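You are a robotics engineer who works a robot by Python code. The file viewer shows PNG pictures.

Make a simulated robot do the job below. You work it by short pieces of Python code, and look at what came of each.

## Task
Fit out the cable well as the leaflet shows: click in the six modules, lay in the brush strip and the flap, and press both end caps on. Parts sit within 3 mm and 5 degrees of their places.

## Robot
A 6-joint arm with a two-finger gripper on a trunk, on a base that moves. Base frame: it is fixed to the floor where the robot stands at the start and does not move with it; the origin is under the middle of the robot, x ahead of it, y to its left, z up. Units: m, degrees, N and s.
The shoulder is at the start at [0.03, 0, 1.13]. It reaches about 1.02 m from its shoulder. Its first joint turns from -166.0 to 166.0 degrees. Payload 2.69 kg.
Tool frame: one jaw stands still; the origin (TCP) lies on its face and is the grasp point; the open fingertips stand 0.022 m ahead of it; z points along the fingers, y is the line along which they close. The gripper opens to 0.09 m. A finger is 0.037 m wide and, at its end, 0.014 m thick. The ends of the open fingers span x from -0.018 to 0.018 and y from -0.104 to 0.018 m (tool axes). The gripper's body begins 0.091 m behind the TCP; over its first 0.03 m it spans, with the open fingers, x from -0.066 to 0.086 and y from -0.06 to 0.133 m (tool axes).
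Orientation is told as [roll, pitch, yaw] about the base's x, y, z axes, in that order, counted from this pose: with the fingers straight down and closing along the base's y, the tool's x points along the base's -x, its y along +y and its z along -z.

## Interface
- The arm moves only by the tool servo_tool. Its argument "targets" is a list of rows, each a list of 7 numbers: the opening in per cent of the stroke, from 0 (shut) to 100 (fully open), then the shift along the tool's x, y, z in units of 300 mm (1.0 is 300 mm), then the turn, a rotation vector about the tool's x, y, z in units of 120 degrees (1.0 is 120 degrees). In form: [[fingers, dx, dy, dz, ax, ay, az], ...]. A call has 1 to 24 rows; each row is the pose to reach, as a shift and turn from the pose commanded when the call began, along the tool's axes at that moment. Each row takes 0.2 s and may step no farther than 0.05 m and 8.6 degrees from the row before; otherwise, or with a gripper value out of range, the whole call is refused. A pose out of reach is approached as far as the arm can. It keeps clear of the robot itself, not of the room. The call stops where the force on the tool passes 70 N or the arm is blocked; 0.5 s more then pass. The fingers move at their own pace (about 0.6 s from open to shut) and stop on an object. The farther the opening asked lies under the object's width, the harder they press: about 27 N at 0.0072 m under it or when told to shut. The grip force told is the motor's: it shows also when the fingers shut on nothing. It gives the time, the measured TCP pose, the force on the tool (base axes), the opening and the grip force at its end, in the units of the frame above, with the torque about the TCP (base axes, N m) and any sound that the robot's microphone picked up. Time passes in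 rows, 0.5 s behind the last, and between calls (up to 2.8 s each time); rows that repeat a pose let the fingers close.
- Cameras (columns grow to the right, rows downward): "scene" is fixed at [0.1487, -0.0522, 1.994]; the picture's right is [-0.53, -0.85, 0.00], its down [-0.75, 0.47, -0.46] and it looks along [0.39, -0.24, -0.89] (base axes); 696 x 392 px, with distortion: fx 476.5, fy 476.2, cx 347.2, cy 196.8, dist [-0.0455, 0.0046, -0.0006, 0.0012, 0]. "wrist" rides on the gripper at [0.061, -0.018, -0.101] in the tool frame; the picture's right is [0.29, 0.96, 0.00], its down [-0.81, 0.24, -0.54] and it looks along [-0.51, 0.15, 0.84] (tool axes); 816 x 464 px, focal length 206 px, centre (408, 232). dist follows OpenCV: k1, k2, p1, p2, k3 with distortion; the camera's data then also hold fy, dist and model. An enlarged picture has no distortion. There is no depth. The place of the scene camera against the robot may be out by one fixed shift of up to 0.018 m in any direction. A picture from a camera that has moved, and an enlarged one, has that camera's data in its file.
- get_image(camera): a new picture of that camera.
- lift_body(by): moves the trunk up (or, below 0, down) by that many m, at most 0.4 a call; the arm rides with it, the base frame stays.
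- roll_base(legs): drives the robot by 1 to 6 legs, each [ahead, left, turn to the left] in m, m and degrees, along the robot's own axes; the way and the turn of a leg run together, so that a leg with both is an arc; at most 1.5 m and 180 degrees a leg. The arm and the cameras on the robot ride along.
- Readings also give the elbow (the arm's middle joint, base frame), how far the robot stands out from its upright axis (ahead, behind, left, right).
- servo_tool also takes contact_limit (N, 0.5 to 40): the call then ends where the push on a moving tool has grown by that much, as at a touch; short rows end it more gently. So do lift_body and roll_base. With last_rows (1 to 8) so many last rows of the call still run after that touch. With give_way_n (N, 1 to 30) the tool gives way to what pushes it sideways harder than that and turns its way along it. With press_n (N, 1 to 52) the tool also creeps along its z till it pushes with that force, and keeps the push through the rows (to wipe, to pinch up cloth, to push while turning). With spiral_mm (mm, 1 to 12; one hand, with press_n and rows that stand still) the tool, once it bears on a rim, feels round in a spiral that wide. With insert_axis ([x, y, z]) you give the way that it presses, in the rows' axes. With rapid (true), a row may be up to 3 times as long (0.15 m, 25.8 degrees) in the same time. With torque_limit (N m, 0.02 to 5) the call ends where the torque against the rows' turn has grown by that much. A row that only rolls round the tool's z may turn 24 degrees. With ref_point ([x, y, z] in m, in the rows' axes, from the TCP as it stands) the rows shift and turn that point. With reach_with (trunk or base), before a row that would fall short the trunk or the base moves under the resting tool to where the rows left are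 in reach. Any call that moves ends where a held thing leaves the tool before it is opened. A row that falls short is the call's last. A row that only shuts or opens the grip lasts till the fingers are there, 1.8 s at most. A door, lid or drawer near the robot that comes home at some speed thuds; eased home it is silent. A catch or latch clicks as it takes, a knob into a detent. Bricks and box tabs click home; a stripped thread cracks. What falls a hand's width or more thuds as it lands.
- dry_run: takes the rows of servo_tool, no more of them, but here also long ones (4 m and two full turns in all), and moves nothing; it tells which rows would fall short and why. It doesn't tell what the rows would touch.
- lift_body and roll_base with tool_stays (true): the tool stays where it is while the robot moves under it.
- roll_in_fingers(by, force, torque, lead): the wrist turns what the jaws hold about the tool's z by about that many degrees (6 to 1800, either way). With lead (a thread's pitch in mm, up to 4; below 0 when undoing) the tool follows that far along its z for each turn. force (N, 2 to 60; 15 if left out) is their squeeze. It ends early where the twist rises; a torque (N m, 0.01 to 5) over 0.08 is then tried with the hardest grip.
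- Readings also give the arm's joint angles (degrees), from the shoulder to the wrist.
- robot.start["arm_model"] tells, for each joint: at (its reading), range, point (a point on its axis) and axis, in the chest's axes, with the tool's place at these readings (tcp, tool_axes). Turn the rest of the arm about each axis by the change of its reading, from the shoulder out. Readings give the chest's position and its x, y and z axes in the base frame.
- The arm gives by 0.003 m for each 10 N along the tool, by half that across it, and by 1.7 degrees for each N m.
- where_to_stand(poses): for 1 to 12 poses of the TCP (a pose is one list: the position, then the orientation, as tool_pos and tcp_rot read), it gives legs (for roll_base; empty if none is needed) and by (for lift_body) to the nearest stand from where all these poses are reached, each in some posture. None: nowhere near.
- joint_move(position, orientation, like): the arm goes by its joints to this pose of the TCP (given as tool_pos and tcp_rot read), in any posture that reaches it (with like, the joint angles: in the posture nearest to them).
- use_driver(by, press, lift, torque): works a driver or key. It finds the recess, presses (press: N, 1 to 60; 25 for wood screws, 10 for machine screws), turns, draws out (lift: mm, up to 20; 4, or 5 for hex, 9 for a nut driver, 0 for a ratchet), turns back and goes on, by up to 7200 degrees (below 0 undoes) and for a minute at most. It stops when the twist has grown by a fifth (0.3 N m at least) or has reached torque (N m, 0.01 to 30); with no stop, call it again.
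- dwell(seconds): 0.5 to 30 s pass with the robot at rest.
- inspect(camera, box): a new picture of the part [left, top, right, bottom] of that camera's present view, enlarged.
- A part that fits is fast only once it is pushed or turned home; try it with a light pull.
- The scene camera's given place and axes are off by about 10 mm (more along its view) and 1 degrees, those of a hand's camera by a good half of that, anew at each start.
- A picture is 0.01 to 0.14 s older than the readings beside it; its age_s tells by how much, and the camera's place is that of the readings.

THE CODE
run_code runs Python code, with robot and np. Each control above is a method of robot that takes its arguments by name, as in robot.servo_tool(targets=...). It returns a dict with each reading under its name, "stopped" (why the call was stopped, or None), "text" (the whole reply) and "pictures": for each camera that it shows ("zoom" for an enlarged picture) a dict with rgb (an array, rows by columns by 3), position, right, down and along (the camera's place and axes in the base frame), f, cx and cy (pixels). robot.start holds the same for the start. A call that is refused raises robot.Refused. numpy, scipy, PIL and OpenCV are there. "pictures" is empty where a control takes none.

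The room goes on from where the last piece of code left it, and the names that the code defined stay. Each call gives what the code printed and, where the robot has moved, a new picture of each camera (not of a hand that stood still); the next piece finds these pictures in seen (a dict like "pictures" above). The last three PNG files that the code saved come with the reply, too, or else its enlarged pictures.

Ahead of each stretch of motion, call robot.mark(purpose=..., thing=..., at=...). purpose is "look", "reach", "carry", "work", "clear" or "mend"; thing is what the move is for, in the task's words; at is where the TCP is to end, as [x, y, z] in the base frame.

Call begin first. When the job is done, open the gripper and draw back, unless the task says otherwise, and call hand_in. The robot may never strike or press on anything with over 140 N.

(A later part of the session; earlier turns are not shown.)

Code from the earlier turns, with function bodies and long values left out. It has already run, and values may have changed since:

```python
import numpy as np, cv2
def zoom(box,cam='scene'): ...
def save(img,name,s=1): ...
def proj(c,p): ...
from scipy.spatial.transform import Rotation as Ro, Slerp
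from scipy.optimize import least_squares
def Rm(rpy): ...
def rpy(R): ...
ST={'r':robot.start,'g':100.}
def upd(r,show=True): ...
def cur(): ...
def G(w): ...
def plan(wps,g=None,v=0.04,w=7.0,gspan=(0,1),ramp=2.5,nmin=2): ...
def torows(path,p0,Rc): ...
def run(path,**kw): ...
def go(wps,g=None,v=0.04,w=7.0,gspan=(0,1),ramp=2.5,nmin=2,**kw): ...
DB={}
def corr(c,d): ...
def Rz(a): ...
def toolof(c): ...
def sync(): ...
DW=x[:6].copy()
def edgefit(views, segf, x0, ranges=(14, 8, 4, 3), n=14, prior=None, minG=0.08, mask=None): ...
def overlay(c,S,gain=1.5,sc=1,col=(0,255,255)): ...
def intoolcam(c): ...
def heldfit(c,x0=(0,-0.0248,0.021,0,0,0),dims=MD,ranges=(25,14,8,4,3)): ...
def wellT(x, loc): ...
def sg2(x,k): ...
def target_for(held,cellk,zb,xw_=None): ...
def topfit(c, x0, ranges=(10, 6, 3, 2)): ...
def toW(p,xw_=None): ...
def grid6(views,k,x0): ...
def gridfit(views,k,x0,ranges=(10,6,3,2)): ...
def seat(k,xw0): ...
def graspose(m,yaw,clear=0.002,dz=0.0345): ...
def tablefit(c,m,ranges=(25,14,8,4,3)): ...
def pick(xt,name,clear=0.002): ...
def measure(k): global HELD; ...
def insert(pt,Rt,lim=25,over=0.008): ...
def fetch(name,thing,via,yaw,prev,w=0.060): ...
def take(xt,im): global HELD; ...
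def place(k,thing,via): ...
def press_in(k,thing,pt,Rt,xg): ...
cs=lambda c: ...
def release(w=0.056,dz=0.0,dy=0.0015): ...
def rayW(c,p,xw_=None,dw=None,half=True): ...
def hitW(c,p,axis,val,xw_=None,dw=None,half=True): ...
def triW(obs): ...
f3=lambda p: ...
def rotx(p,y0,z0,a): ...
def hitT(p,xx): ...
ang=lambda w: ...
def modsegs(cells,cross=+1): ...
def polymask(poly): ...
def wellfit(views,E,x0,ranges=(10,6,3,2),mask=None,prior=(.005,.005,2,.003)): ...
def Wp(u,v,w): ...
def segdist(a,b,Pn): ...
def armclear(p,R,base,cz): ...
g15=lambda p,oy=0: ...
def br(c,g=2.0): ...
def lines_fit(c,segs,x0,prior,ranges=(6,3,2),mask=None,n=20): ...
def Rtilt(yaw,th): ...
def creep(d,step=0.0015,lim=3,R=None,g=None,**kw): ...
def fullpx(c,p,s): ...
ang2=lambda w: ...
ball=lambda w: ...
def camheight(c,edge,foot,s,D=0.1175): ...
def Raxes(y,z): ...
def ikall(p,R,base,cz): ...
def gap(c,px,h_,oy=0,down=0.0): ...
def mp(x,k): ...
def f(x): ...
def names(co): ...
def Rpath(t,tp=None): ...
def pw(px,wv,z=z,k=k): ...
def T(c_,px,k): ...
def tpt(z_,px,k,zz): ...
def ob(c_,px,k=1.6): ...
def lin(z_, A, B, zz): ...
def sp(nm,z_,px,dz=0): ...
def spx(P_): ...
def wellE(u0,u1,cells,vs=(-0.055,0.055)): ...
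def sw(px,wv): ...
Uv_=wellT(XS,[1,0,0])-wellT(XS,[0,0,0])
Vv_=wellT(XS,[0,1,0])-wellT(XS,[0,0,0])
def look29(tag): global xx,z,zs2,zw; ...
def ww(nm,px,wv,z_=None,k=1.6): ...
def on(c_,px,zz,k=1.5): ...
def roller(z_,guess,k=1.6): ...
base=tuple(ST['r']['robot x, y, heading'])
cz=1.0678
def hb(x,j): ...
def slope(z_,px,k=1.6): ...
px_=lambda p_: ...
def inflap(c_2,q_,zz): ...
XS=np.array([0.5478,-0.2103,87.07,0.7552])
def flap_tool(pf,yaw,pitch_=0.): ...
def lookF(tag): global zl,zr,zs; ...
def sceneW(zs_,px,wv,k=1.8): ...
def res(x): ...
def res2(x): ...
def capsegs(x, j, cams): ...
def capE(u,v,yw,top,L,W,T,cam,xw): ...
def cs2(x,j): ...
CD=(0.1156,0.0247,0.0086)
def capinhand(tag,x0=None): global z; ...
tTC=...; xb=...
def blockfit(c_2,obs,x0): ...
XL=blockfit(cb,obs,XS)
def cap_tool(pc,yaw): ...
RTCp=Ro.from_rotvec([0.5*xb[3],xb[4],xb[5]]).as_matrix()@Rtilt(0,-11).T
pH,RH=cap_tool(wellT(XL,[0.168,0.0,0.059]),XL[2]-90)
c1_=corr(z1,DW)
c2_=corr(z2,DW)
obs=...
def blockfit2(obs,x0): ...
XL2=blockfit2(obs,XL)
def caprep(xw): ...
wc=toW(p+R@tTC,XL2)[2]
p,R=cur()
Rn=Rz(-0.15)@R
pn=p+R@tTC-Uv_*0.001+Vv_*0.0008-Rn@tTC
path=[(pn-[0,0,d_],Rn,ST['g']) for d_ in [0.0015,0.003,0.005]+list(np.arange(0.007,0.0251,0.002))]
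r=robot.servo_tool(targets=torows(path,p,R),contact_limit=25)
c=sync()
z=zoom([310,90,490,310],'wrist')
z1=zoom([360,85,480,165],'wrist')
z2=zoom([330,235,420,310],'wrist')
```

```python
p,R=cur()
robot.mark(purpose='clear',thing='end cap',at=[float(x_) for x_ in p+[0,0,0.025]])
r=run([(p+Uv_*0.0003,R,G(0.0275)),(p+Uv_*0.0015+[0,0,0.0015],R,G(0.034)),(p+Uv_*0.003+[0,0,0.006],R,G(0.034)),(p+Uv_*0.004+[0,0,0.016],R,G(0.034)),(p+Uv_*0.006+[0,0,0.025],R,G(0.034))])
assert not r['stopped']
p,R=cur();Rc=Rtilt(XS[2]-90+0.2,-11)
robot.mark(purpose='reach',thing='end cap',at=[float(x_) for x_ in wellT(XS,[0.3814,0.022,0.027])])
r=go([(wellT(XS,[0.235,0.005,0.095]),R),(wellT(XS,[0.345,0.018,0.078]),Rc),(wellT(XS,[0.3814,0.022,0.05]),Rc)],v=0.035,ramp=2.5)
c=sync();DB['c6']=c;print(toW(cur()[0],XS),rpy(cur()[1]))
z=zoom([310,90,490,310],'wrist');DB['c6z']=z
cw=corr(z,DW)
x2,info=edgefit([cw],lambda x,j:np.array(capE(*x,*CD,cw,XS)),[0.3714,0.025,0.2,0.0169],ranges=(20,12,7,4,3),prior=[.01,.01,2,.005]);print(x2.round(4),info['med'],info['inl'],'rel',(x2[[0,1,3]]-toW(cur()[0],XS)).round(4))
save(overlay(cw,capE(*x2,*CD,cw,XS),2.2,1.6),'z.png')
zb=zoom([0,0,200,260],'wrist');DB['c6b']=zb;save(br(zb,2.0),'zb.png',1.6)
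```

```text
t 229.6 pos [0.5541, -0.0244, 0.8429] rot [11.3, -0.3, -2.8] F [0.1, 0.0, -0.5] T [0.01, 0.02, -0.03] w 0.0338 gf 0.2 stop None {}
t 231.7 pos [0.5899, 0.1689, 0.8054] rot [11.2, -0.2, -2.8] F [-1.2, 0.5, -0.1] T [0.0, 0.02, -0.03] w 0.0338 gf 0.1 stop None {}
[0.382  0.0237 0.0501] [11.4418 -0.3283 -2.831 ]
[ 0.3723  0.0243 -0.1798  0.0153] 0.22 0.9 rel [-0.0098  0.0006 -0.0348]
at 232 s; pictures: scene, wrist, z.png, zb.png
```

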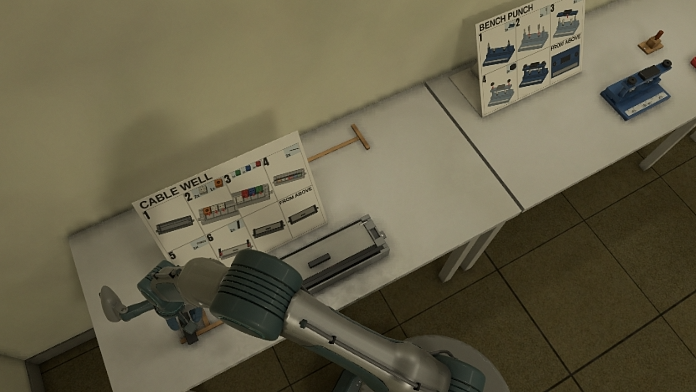

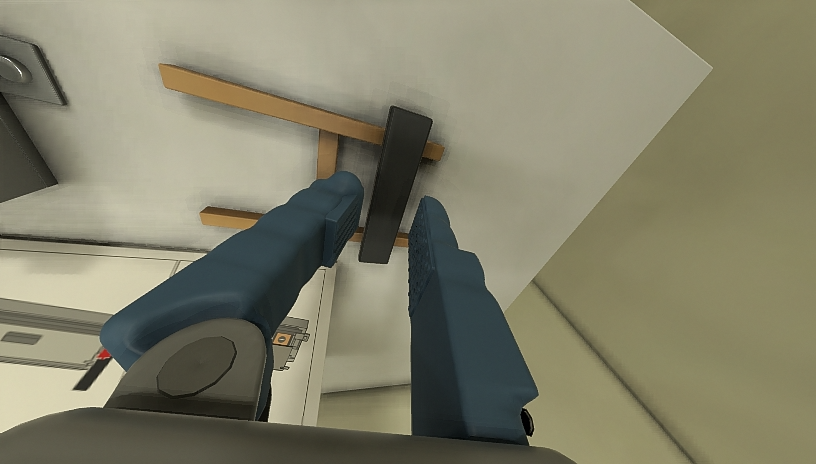

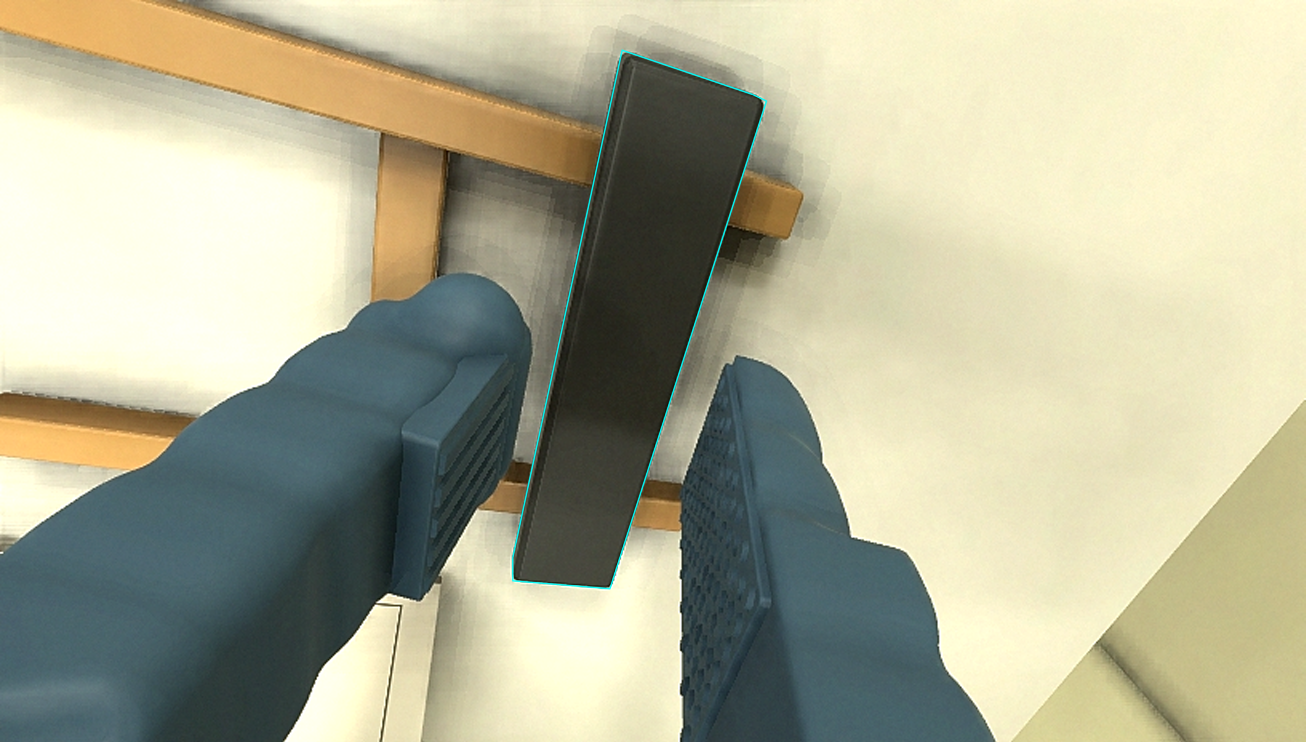

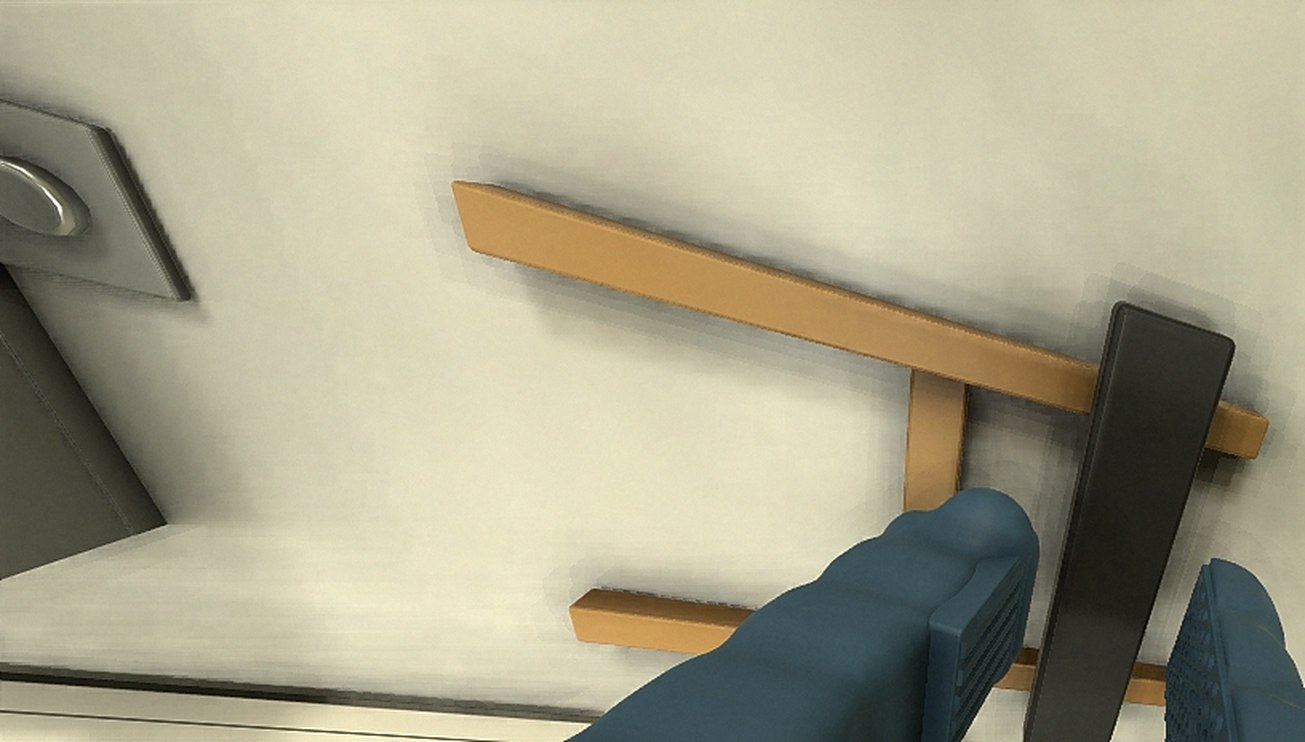

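```python
p,R=cur();Rc=Rtilt(XS[2]-90-0.05,-11)
pg=p+Uv_*0.0003-Vv_*0.0015-[0,0,0.0232];pt=pg-Uv_*0.0012-[0,0,0.0004]
path=plan([(pg,Rc)],v=0.009,ramp=2)+[((pg+pt)/2,Rc,G(0.030))]+[(pt,Rc,G(w_)) for w_ in (0.0265,0.023,0.0195,0.016,0.016)]
r=run(path)
assert not r['stopped'] and r['gripper_force']>15 and 0.022<r['grip_width']<0.027
c=sync();DB['c7']=c
xa,tTC,RTCp=capinhand('c7z',xb)
```

```text
t 234.5 pos [0.5885, 0.1695, 0.7824] rot [10.5, 0.3, -3.2] F [-0.1, -1.4, 1.2] T [0.0, -0.04, -0.04] w 0.0243 gf 26.7 stop None {}
cap in hand [-0.0026 -0.0122  0.0137] [ 0.73  0.31 -0.07] 0.24 0.9
at 235 s; pictures: scene, wrist, z.png
```

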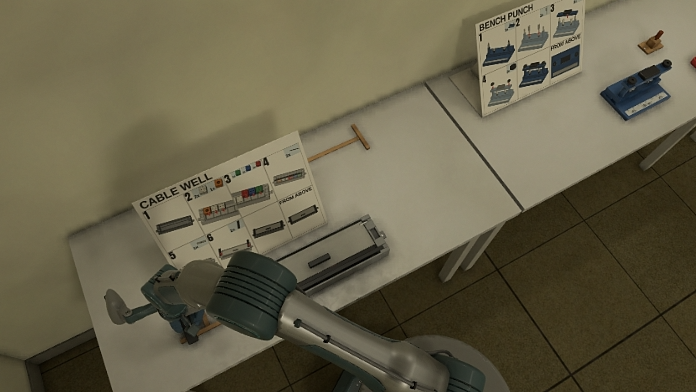

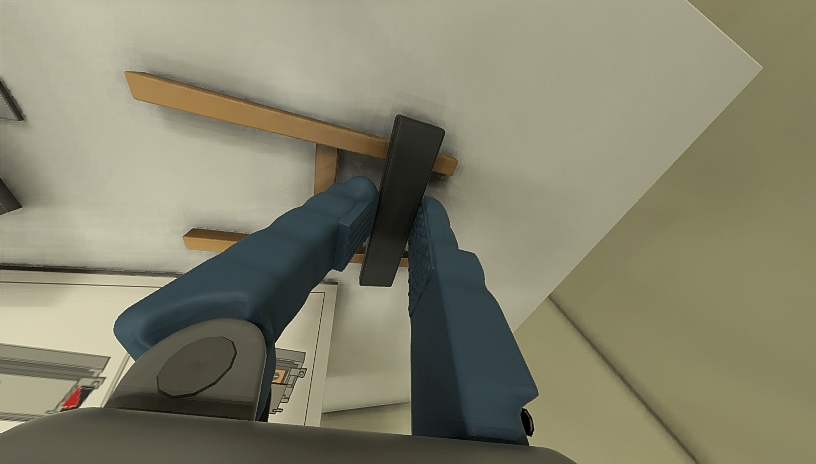

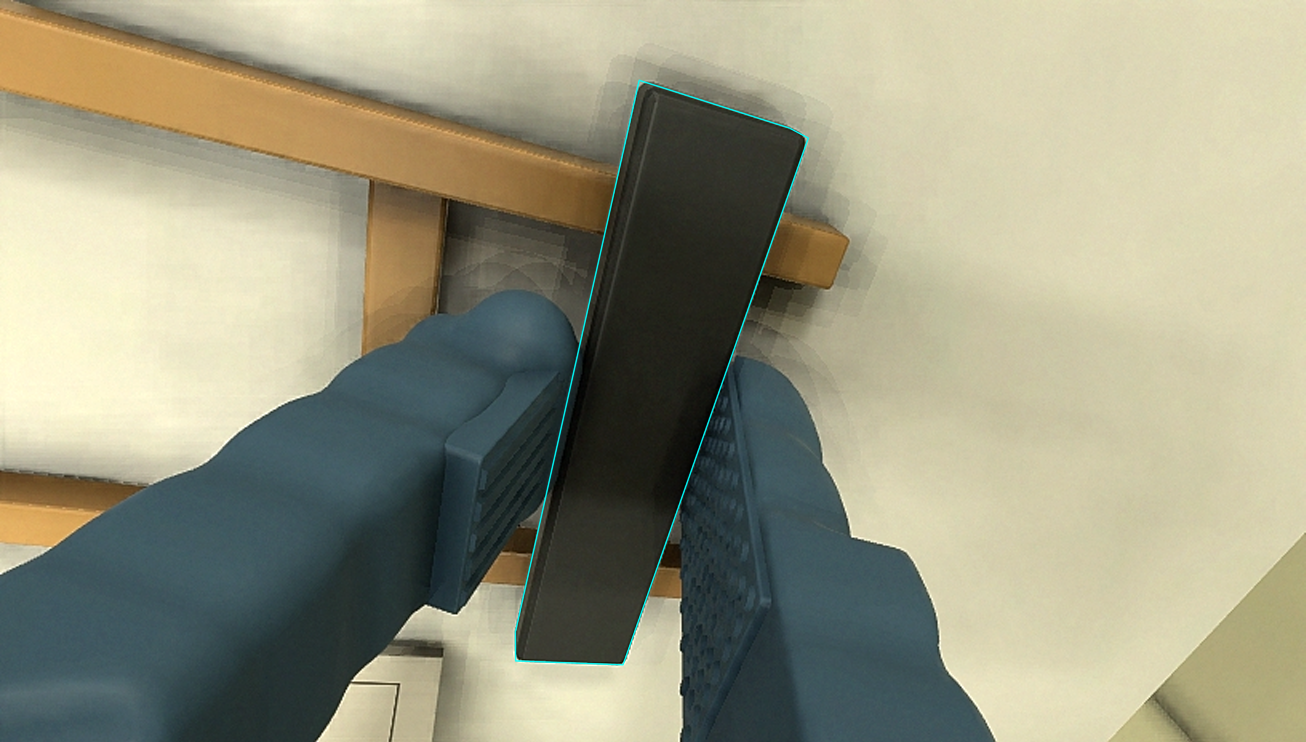

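```python
XR=np.array([0.5482,-0.2087,87.05,0.7545])
RTCp=Ro.from_rotvec([0.7*xa[3],xa[4],xa[5]]).as_matrix()@Rtilt(0,-11).T
pH,RH=cap_tool(wellT(XR,[-0.168,0.0,0.060]),XR[2]-90);print(pH,rpy(RH))
p,R=cur()
robot.mark(purpose='carry',thing='end cap',at=[float(x_) for x_ in pH-[0,0,0.012]])
wps=[(p+[0,0,0.025]-Vv_*0.003,R),(wellT(XR,[0.33,0.006,0.092]),R),(wellT(XR,[0.2,-0.003,0.112]),RH),(wellT(XR,[-0.07,-0.003,0.108]),RH),(pH+[0,0.012,0.016],RH),(pH,RH)]
path=plan(wps,v=0.036,ramp=3);print(len(path))
q=np.array(ST['r']['joint angles']);ok=len(path)<=24
for pp,RR,g in path:
    q,e,cl,_=armclear(pp,RR,base,cz);ok&=e<1e-3 and cl>0.15
print(ok,q)
if ok:
    r=run(path)
    c=sync();DB['c8']=c;caprep(XR)
    z=zoom([310,90,490,310],'wrist');save(br(z,2.2),'z.png',1.6)
    z1=zoom([360,85,480,165],'wrist');z2=zoom([330,235,420,310],'wrist');DB['c8a']=z1;DB['c8b']=z2
    save(br(z1,2.2),'z1.png',1.6);save(br(z2,2.2),'z2.png',1.6)
```

```text
[ 0.5374 -0.3672  0.8304] [11.5148 -0.2914 -3.083 ]
20
True [ 23.1  33.6   0.  121.   21.8  31.  -39.2]
t 239.7 pos [0.5385, -0.3662, 0.8289] rot [11.4, -0.1, -3.1] F [0.5, 0.7, -0.8] T [-0.01, 0.0, 0.02] w 0.0243 gf 26.4 stop None {}
centre [-0.1673  0.0014  0.0588]
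front [-0.1673 -0.0566  0.059 ]
rear [-0.1674  0.0594  0.0586]
[ 0.    0.19 -2.99]
at 240 s; pictures: scene, wrist, z.png, z1.png, z2.png
```

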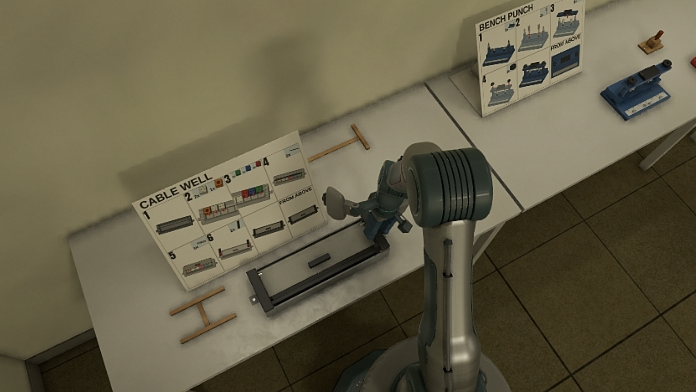

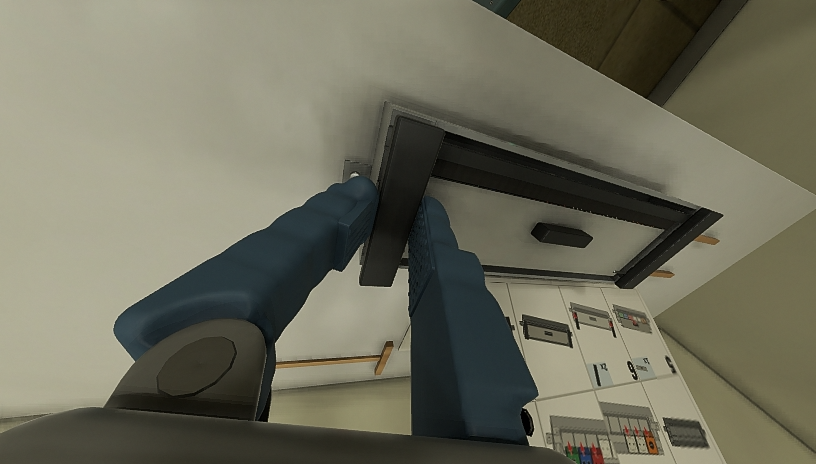

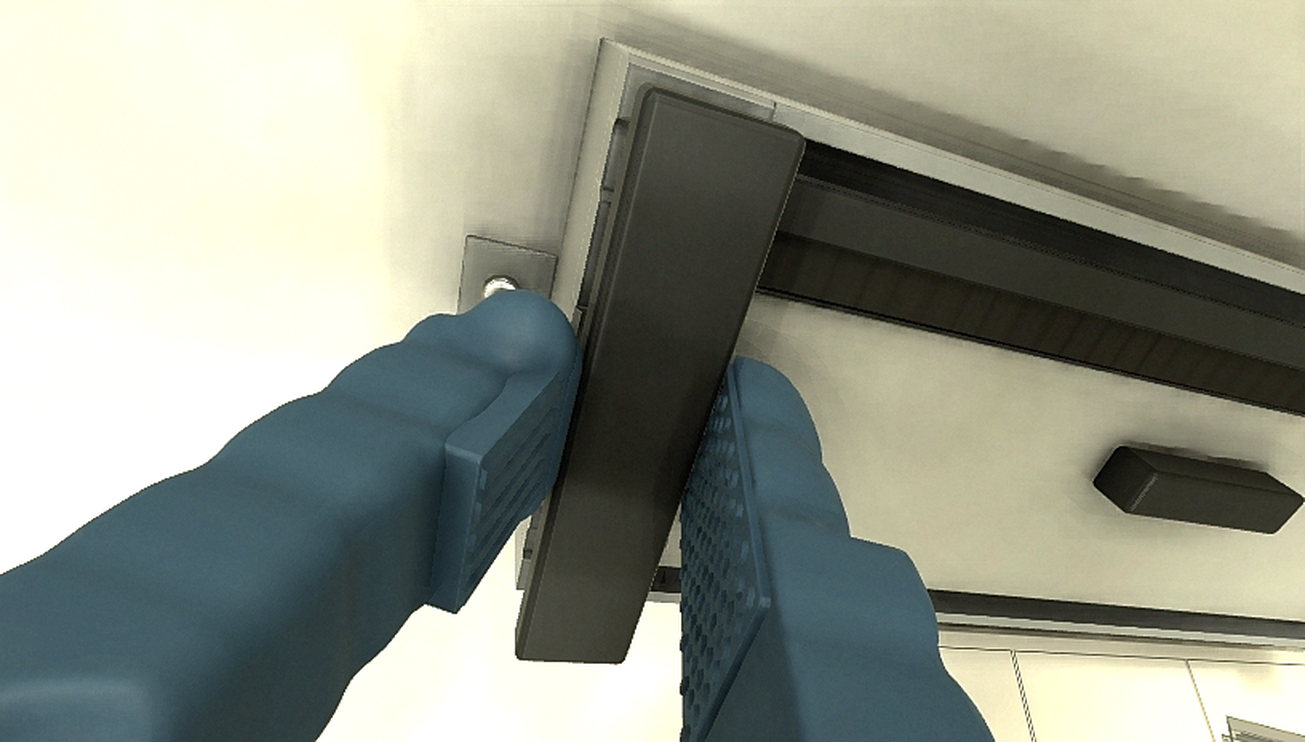

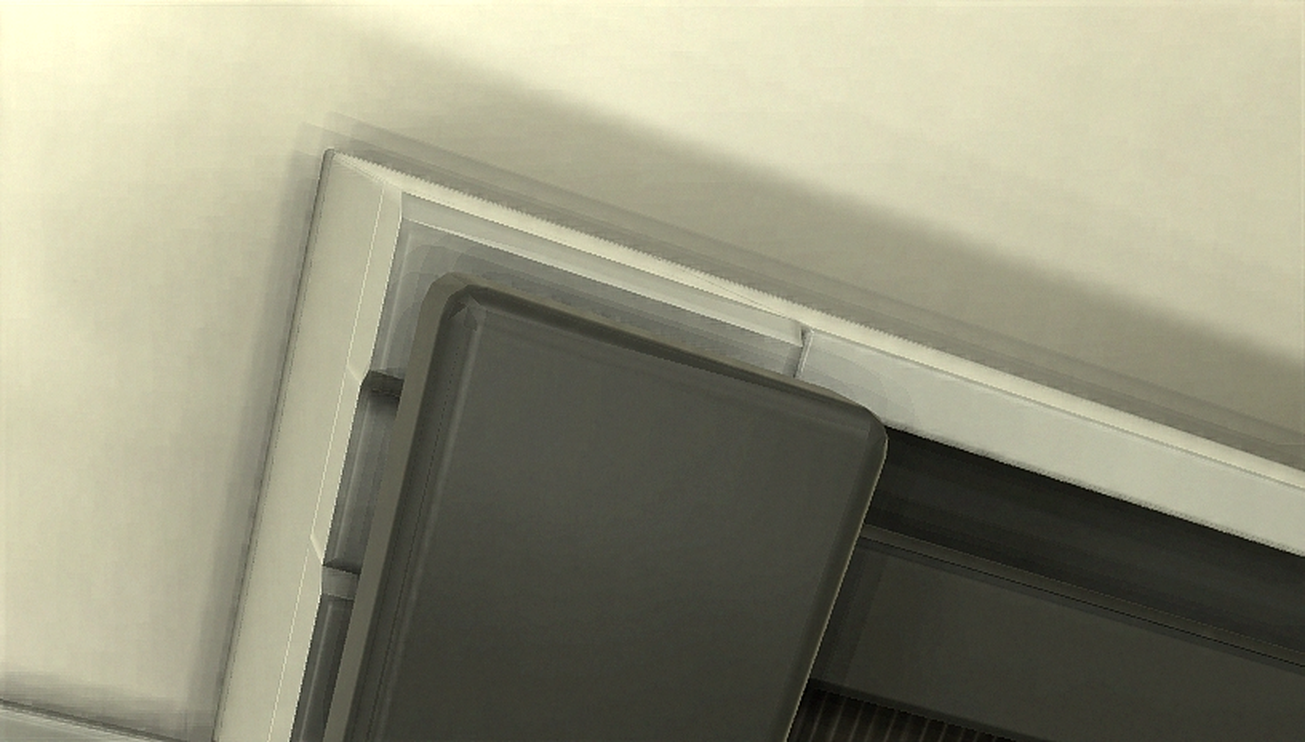

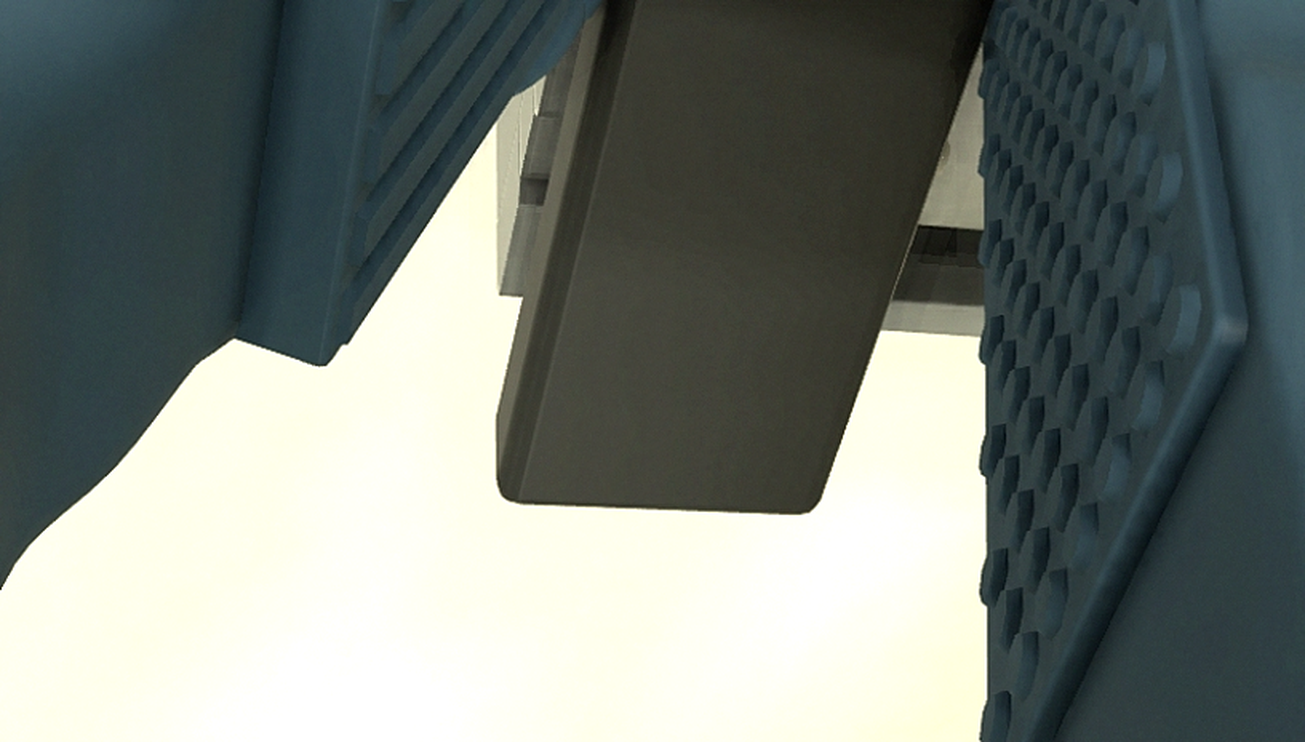

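```python
c1_=corr(z1,DW);c2_=corr(z2,DW)
obs=[(c1_,(402,220),(-0.1805,-0.0572,.0425)),(c1_,(403,193),(-0.1808,-0.0586,.0407)),(c1_,(802,321),(-0.1552,-0.0586,.0407)),(c1_,(801,347),(-0.1555,-0.0572,.0425)),(c1_,(370,370),(-0.1805,-0.0493,.0425)),(c1_,(322,596),(-0.1805,-0.0358,.0425)),(c2_,(520,205),(-0.1805,0.0472,.0425)),(c2_,(501,294),(-0.1805,0.0572,.0425))]
XR2=blockfit2(obs,XR);caprep(XR2)
# reference: the first cap once it was home
a_=corr(DB['c5a'],DW);b_=corr(DB['c5b'],DW)
obs=[(a_,(424,254),(0.1552,-0.0586,.0407)),(a_,(843,390),(0.1808,-0.0586,.0407)),(b_,(489,413),(0.1552,0.0586,.0407))]
x5=blockfit2(obs,XL2);p5,R5=toolof(DB['c5a']);print('first cap home',toW(p5+R5@xb[:3],x5).round(4))
```

```text
[ 0.548  -0.2077 87.0145  0.7552] [ 2.1  0.7 -0.7 -2.1 -2.4 -0.5 -3.9  0.2  2.1 -0.7  1.1  1.6  0.1 -0.2
 -0.3  1.  -0.1]
centre [-0.1683  0.0018  0.0582]
front [-0.1682 -0.0562  0.0583]
rear [-0.1683  0.0598  0.058 ]
[ 0.    0.19 -2.99]
[ 0.5482 -0.2085 87.1685  0.7552] [-0.6  0.2  0.9  0.  -0.2 -0.3  0.9]
first cap home [ 0.1676 -0.0007  0.0474]
at 240 s; pictures: none, as the robot has not moved
```

```python
p,R=cur();pn=p-Vv_*0.0022
robot.mark(purpose='work',thing='end cap',at=[float(x_) for x_ in pn-[0,0,0.011]])
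path=[((p+pn)/2-[0,0,0.0005],R,ST['g'])]+[(pn-[0,0,d_],R,ST['g']) for d_ in [0.0015,0.003,0.005]+list(np.arange(0.007,0.0251,0.002))]
r=robot.servo_tool(targets=torows(path,p,R),contact_limit=25);upd(r);print(r['text'][-220:])
c=sync();DB['c9']=c;caprep(XR2)
z=zoom([310,90,490,310],'wrist');save(br(z,2.2),'z.png',1.6)
z1=zoom([360,85,480,165],'wrist');z2=zoom([330,235,420,310],'wrist');DB['c9a']=z1;DB['c9b']=z2
save(br(z1,2.2),'z1.png',1.6);save(br(z2,2.2),'z2.png',1.6)
```

```text
t 242.7 pos [0.5368, -0.3674, 0.8188] rot [11.5, 0.3, -3.1] F [-3.0, -2.1, 1.5] T [-0.04, 0.09, -0.01] w 0.0243 gf 26.2 stop stopped in row 12: the force on the tool changed by as much as was asked; the commanded pose now lies on the row's line, as far along as the tool got {'heard': 'snap'}
 -0.0024], [-0.0057, 1.0, 0.0011], [0.0024, -0.0011, 1.0]]
heard: snap
stopped in row 12: the force on the tool changed by as much as was asked; the commanded pose now lies on the row's line, as far along as the tool got
centre [-0.1685  0.0009  0.0474]
front [-0.1685 -0.0571  0.0477]
rear [-0.1686  0.0589  0.0472]
[ 0.03  0.23 -3.06]
at 243 s; pictures: scene, wrist, z.png, z1.png, z2.png
```

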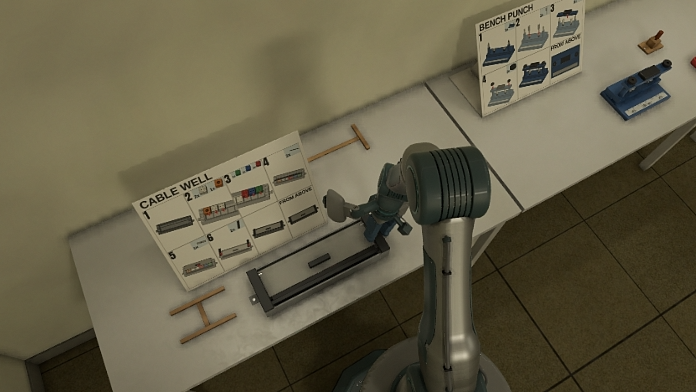

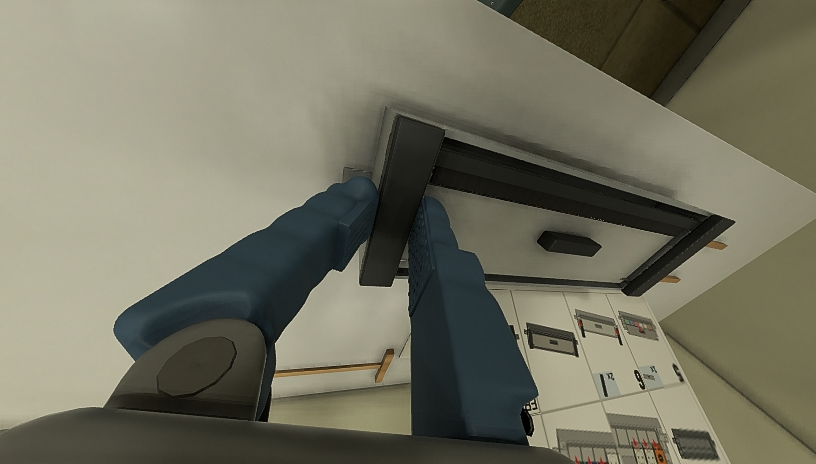

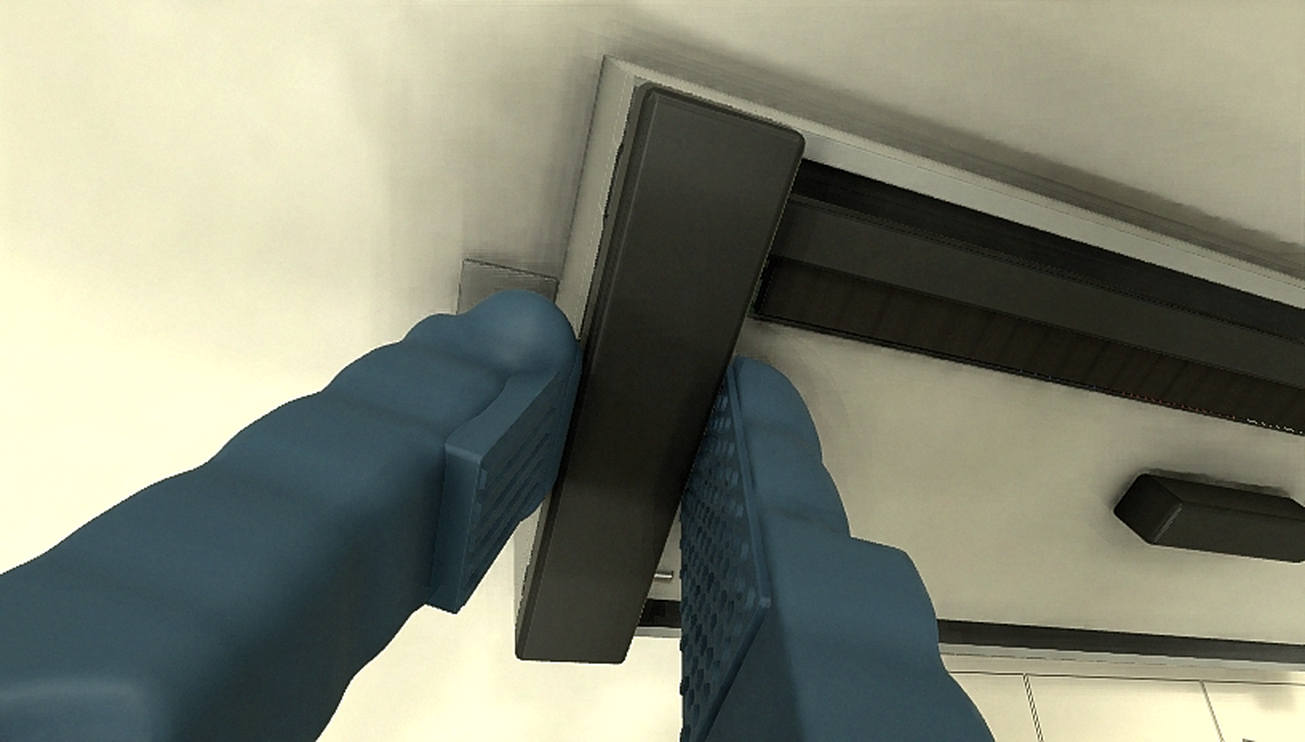

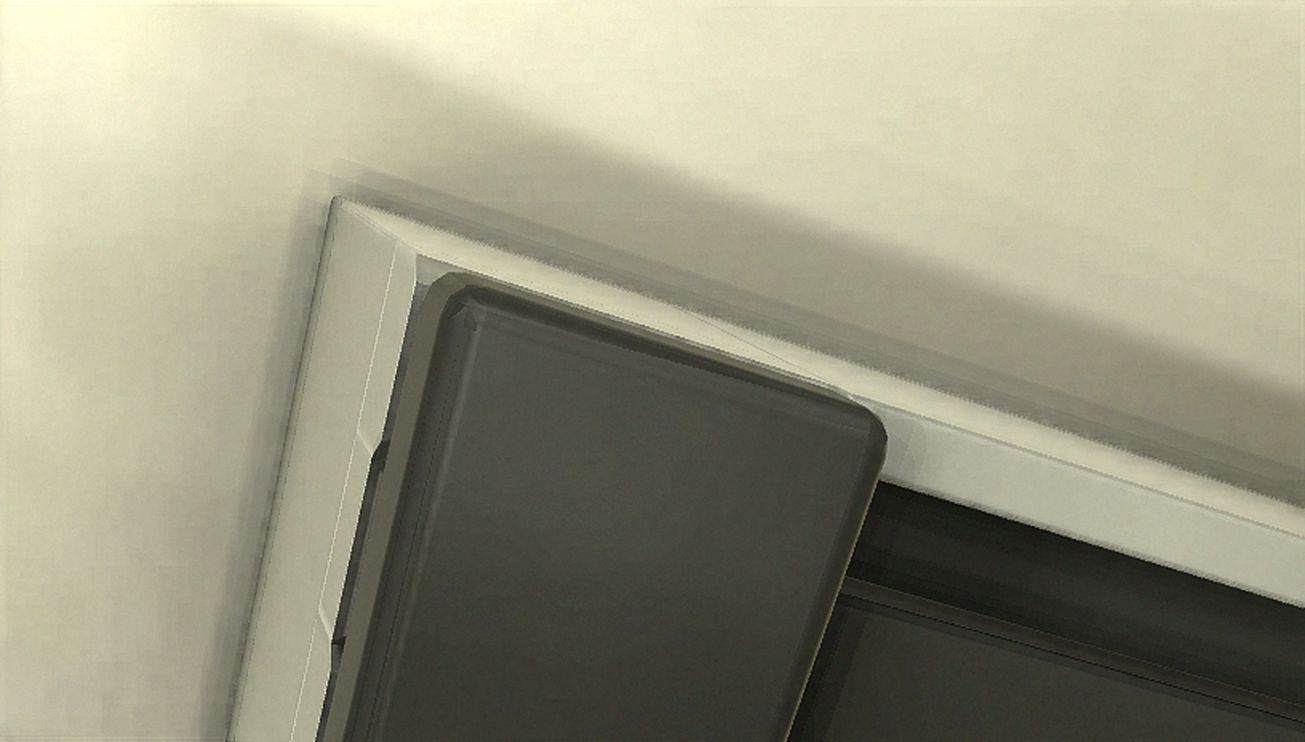

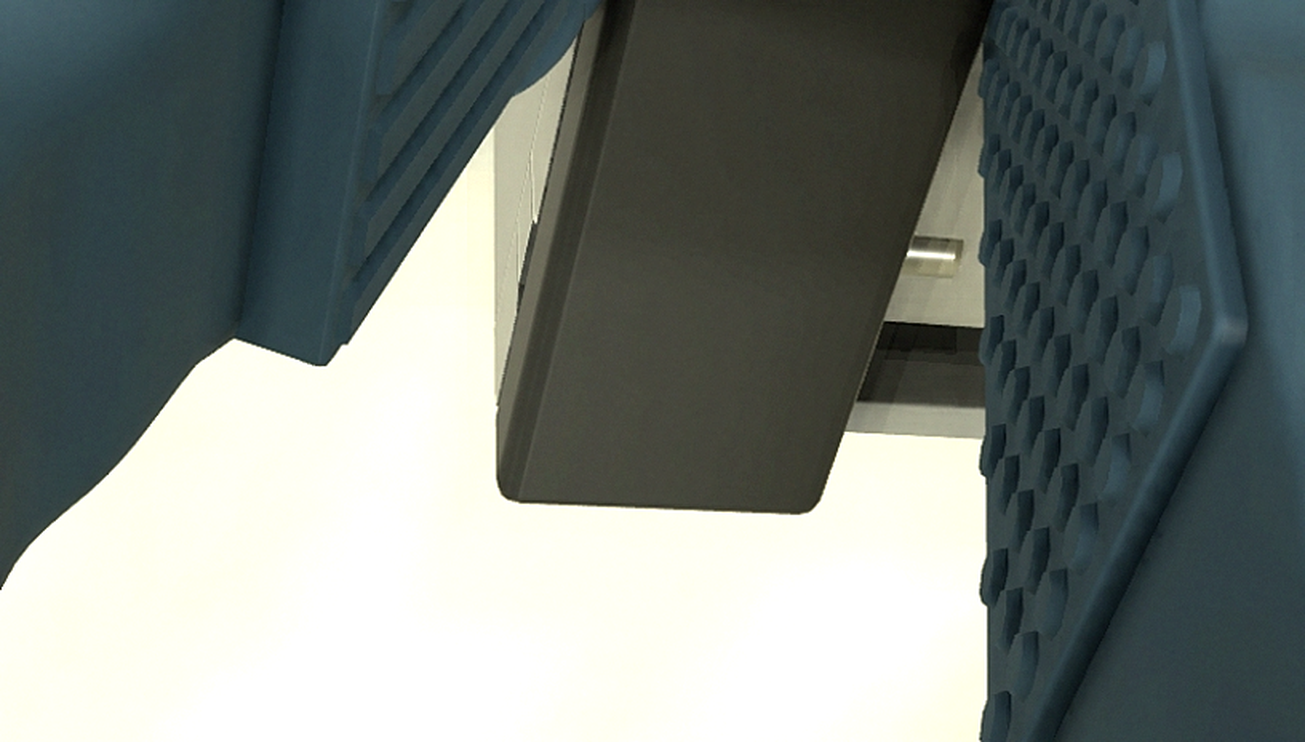

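```python
p,R=cur();pend=np.array([0.47,-0.47,0.96])
robot.mark(purpose='clear',thing='end cap',at=[float(x_) for x_ in pend])
path=[(p+Uv_*0.0003,R,G(0.0275)),(p+Uv_*0.0015+[0,0,0.0015],R,G(0.034)),(p+Uv_*0.003+[0,0,0.006],R,G(0.038)),(p+Uv_*0.004+[0,0,0.016],R,G(0.044)),(p+Uv_*0.004+[0,0,0.03],R,G(0.05))]
p1=path[-1][0];sl=Slerp([0,1],Ro.from_matrix([R,Rm([0,0,-3])]))
for t in (0.14,0.32,0.52,0.72,0.88,0.97,1.0):
    pp=p1+(pend-p1)*np.array([t**1.6,t**1.6,t]);path.append((pp,sl(t).as_matrix(),G(0.05+0.04*t)))
r=run(path)
zs=zoom([240,200,400,325],'scene');save(br(zs,1.7),'zs.png',1.8)
zl=zoom([242,258,292,322],'scene');save(br(zl,1.9),'zl.png',1.6)
zr=zoom([350,207,398,263],'scene');save(br(zr,1.9),'zr.png',1.6)
```

```text
t 245.6 pos [0.4687, -0.47, 0.9583] rot [0.4, 0.1, -2.9] F [0.0, -0.3, 0.5] T [0.0, 0.04, -0.02] w 0.0889 gf 0.1 stop None {}
at 246 s; pictures: scene, wrist, zs.png, zl.png, zr.png
```

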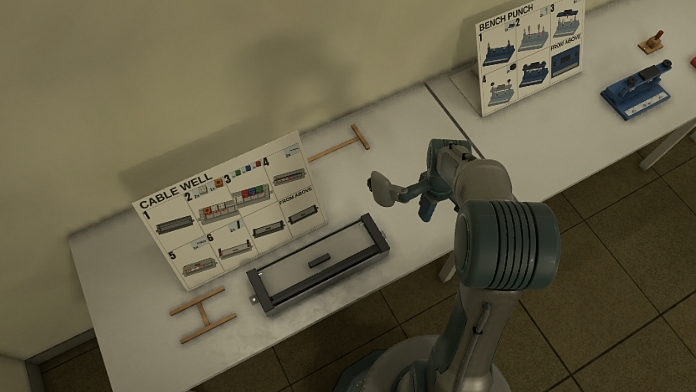

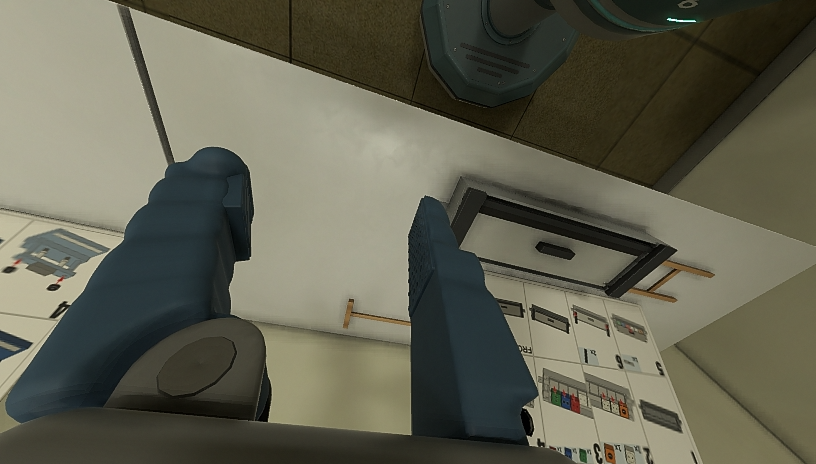

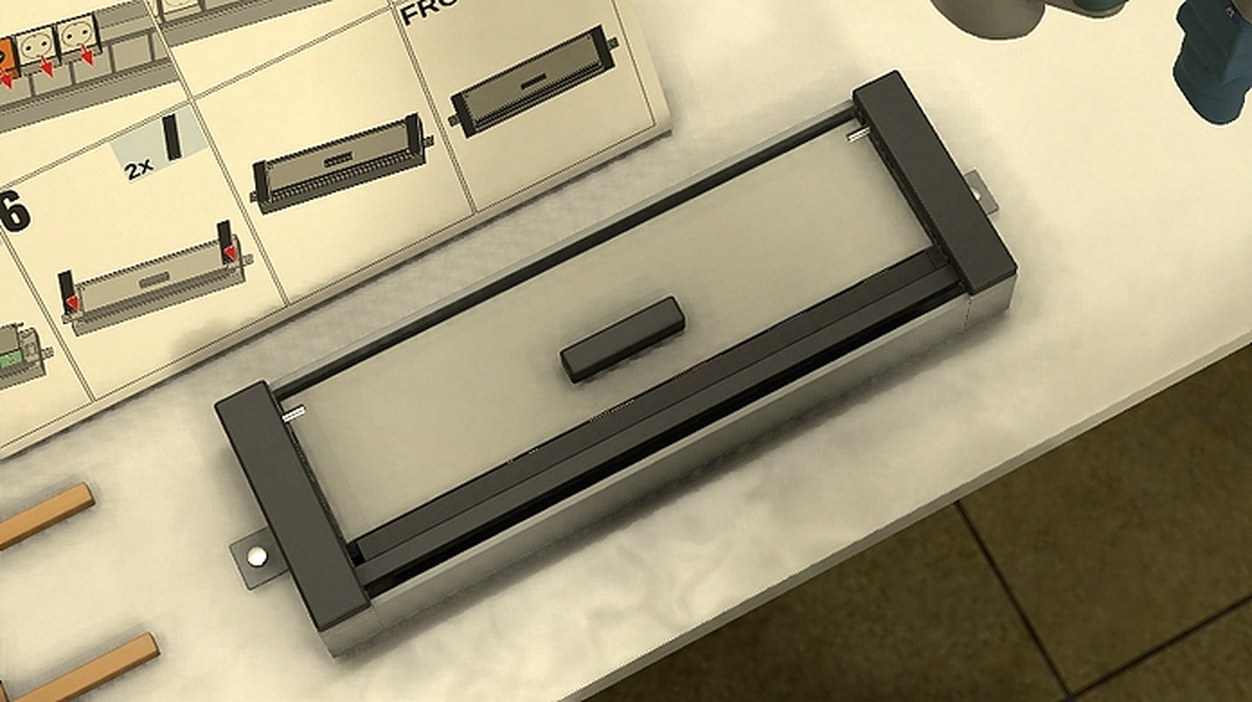

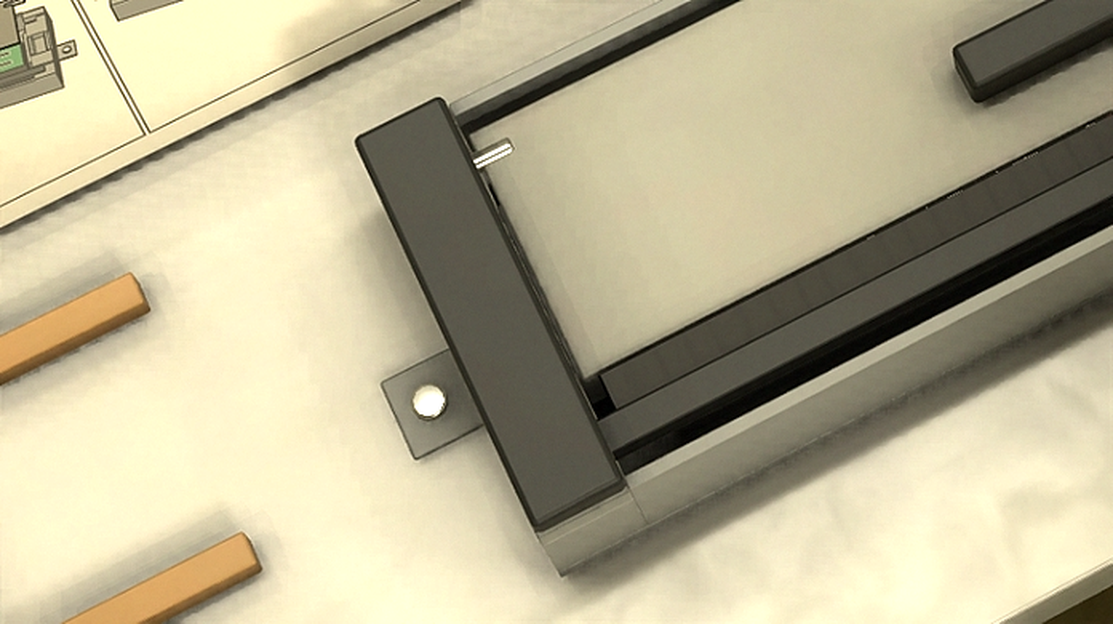

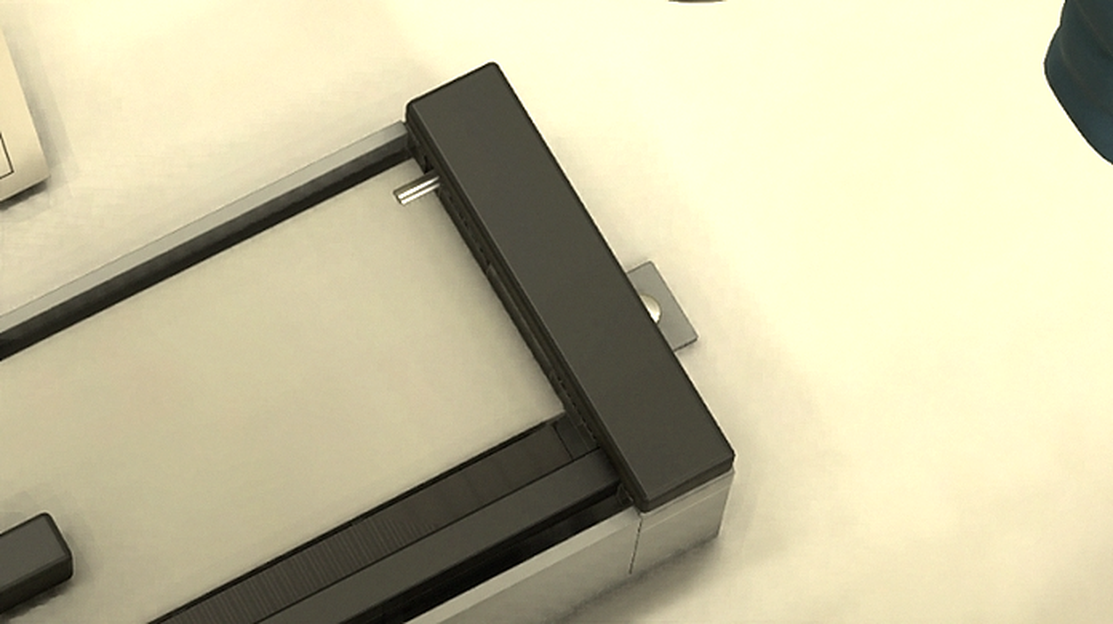

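Request:
hand_in()

```text
Handed in.
```

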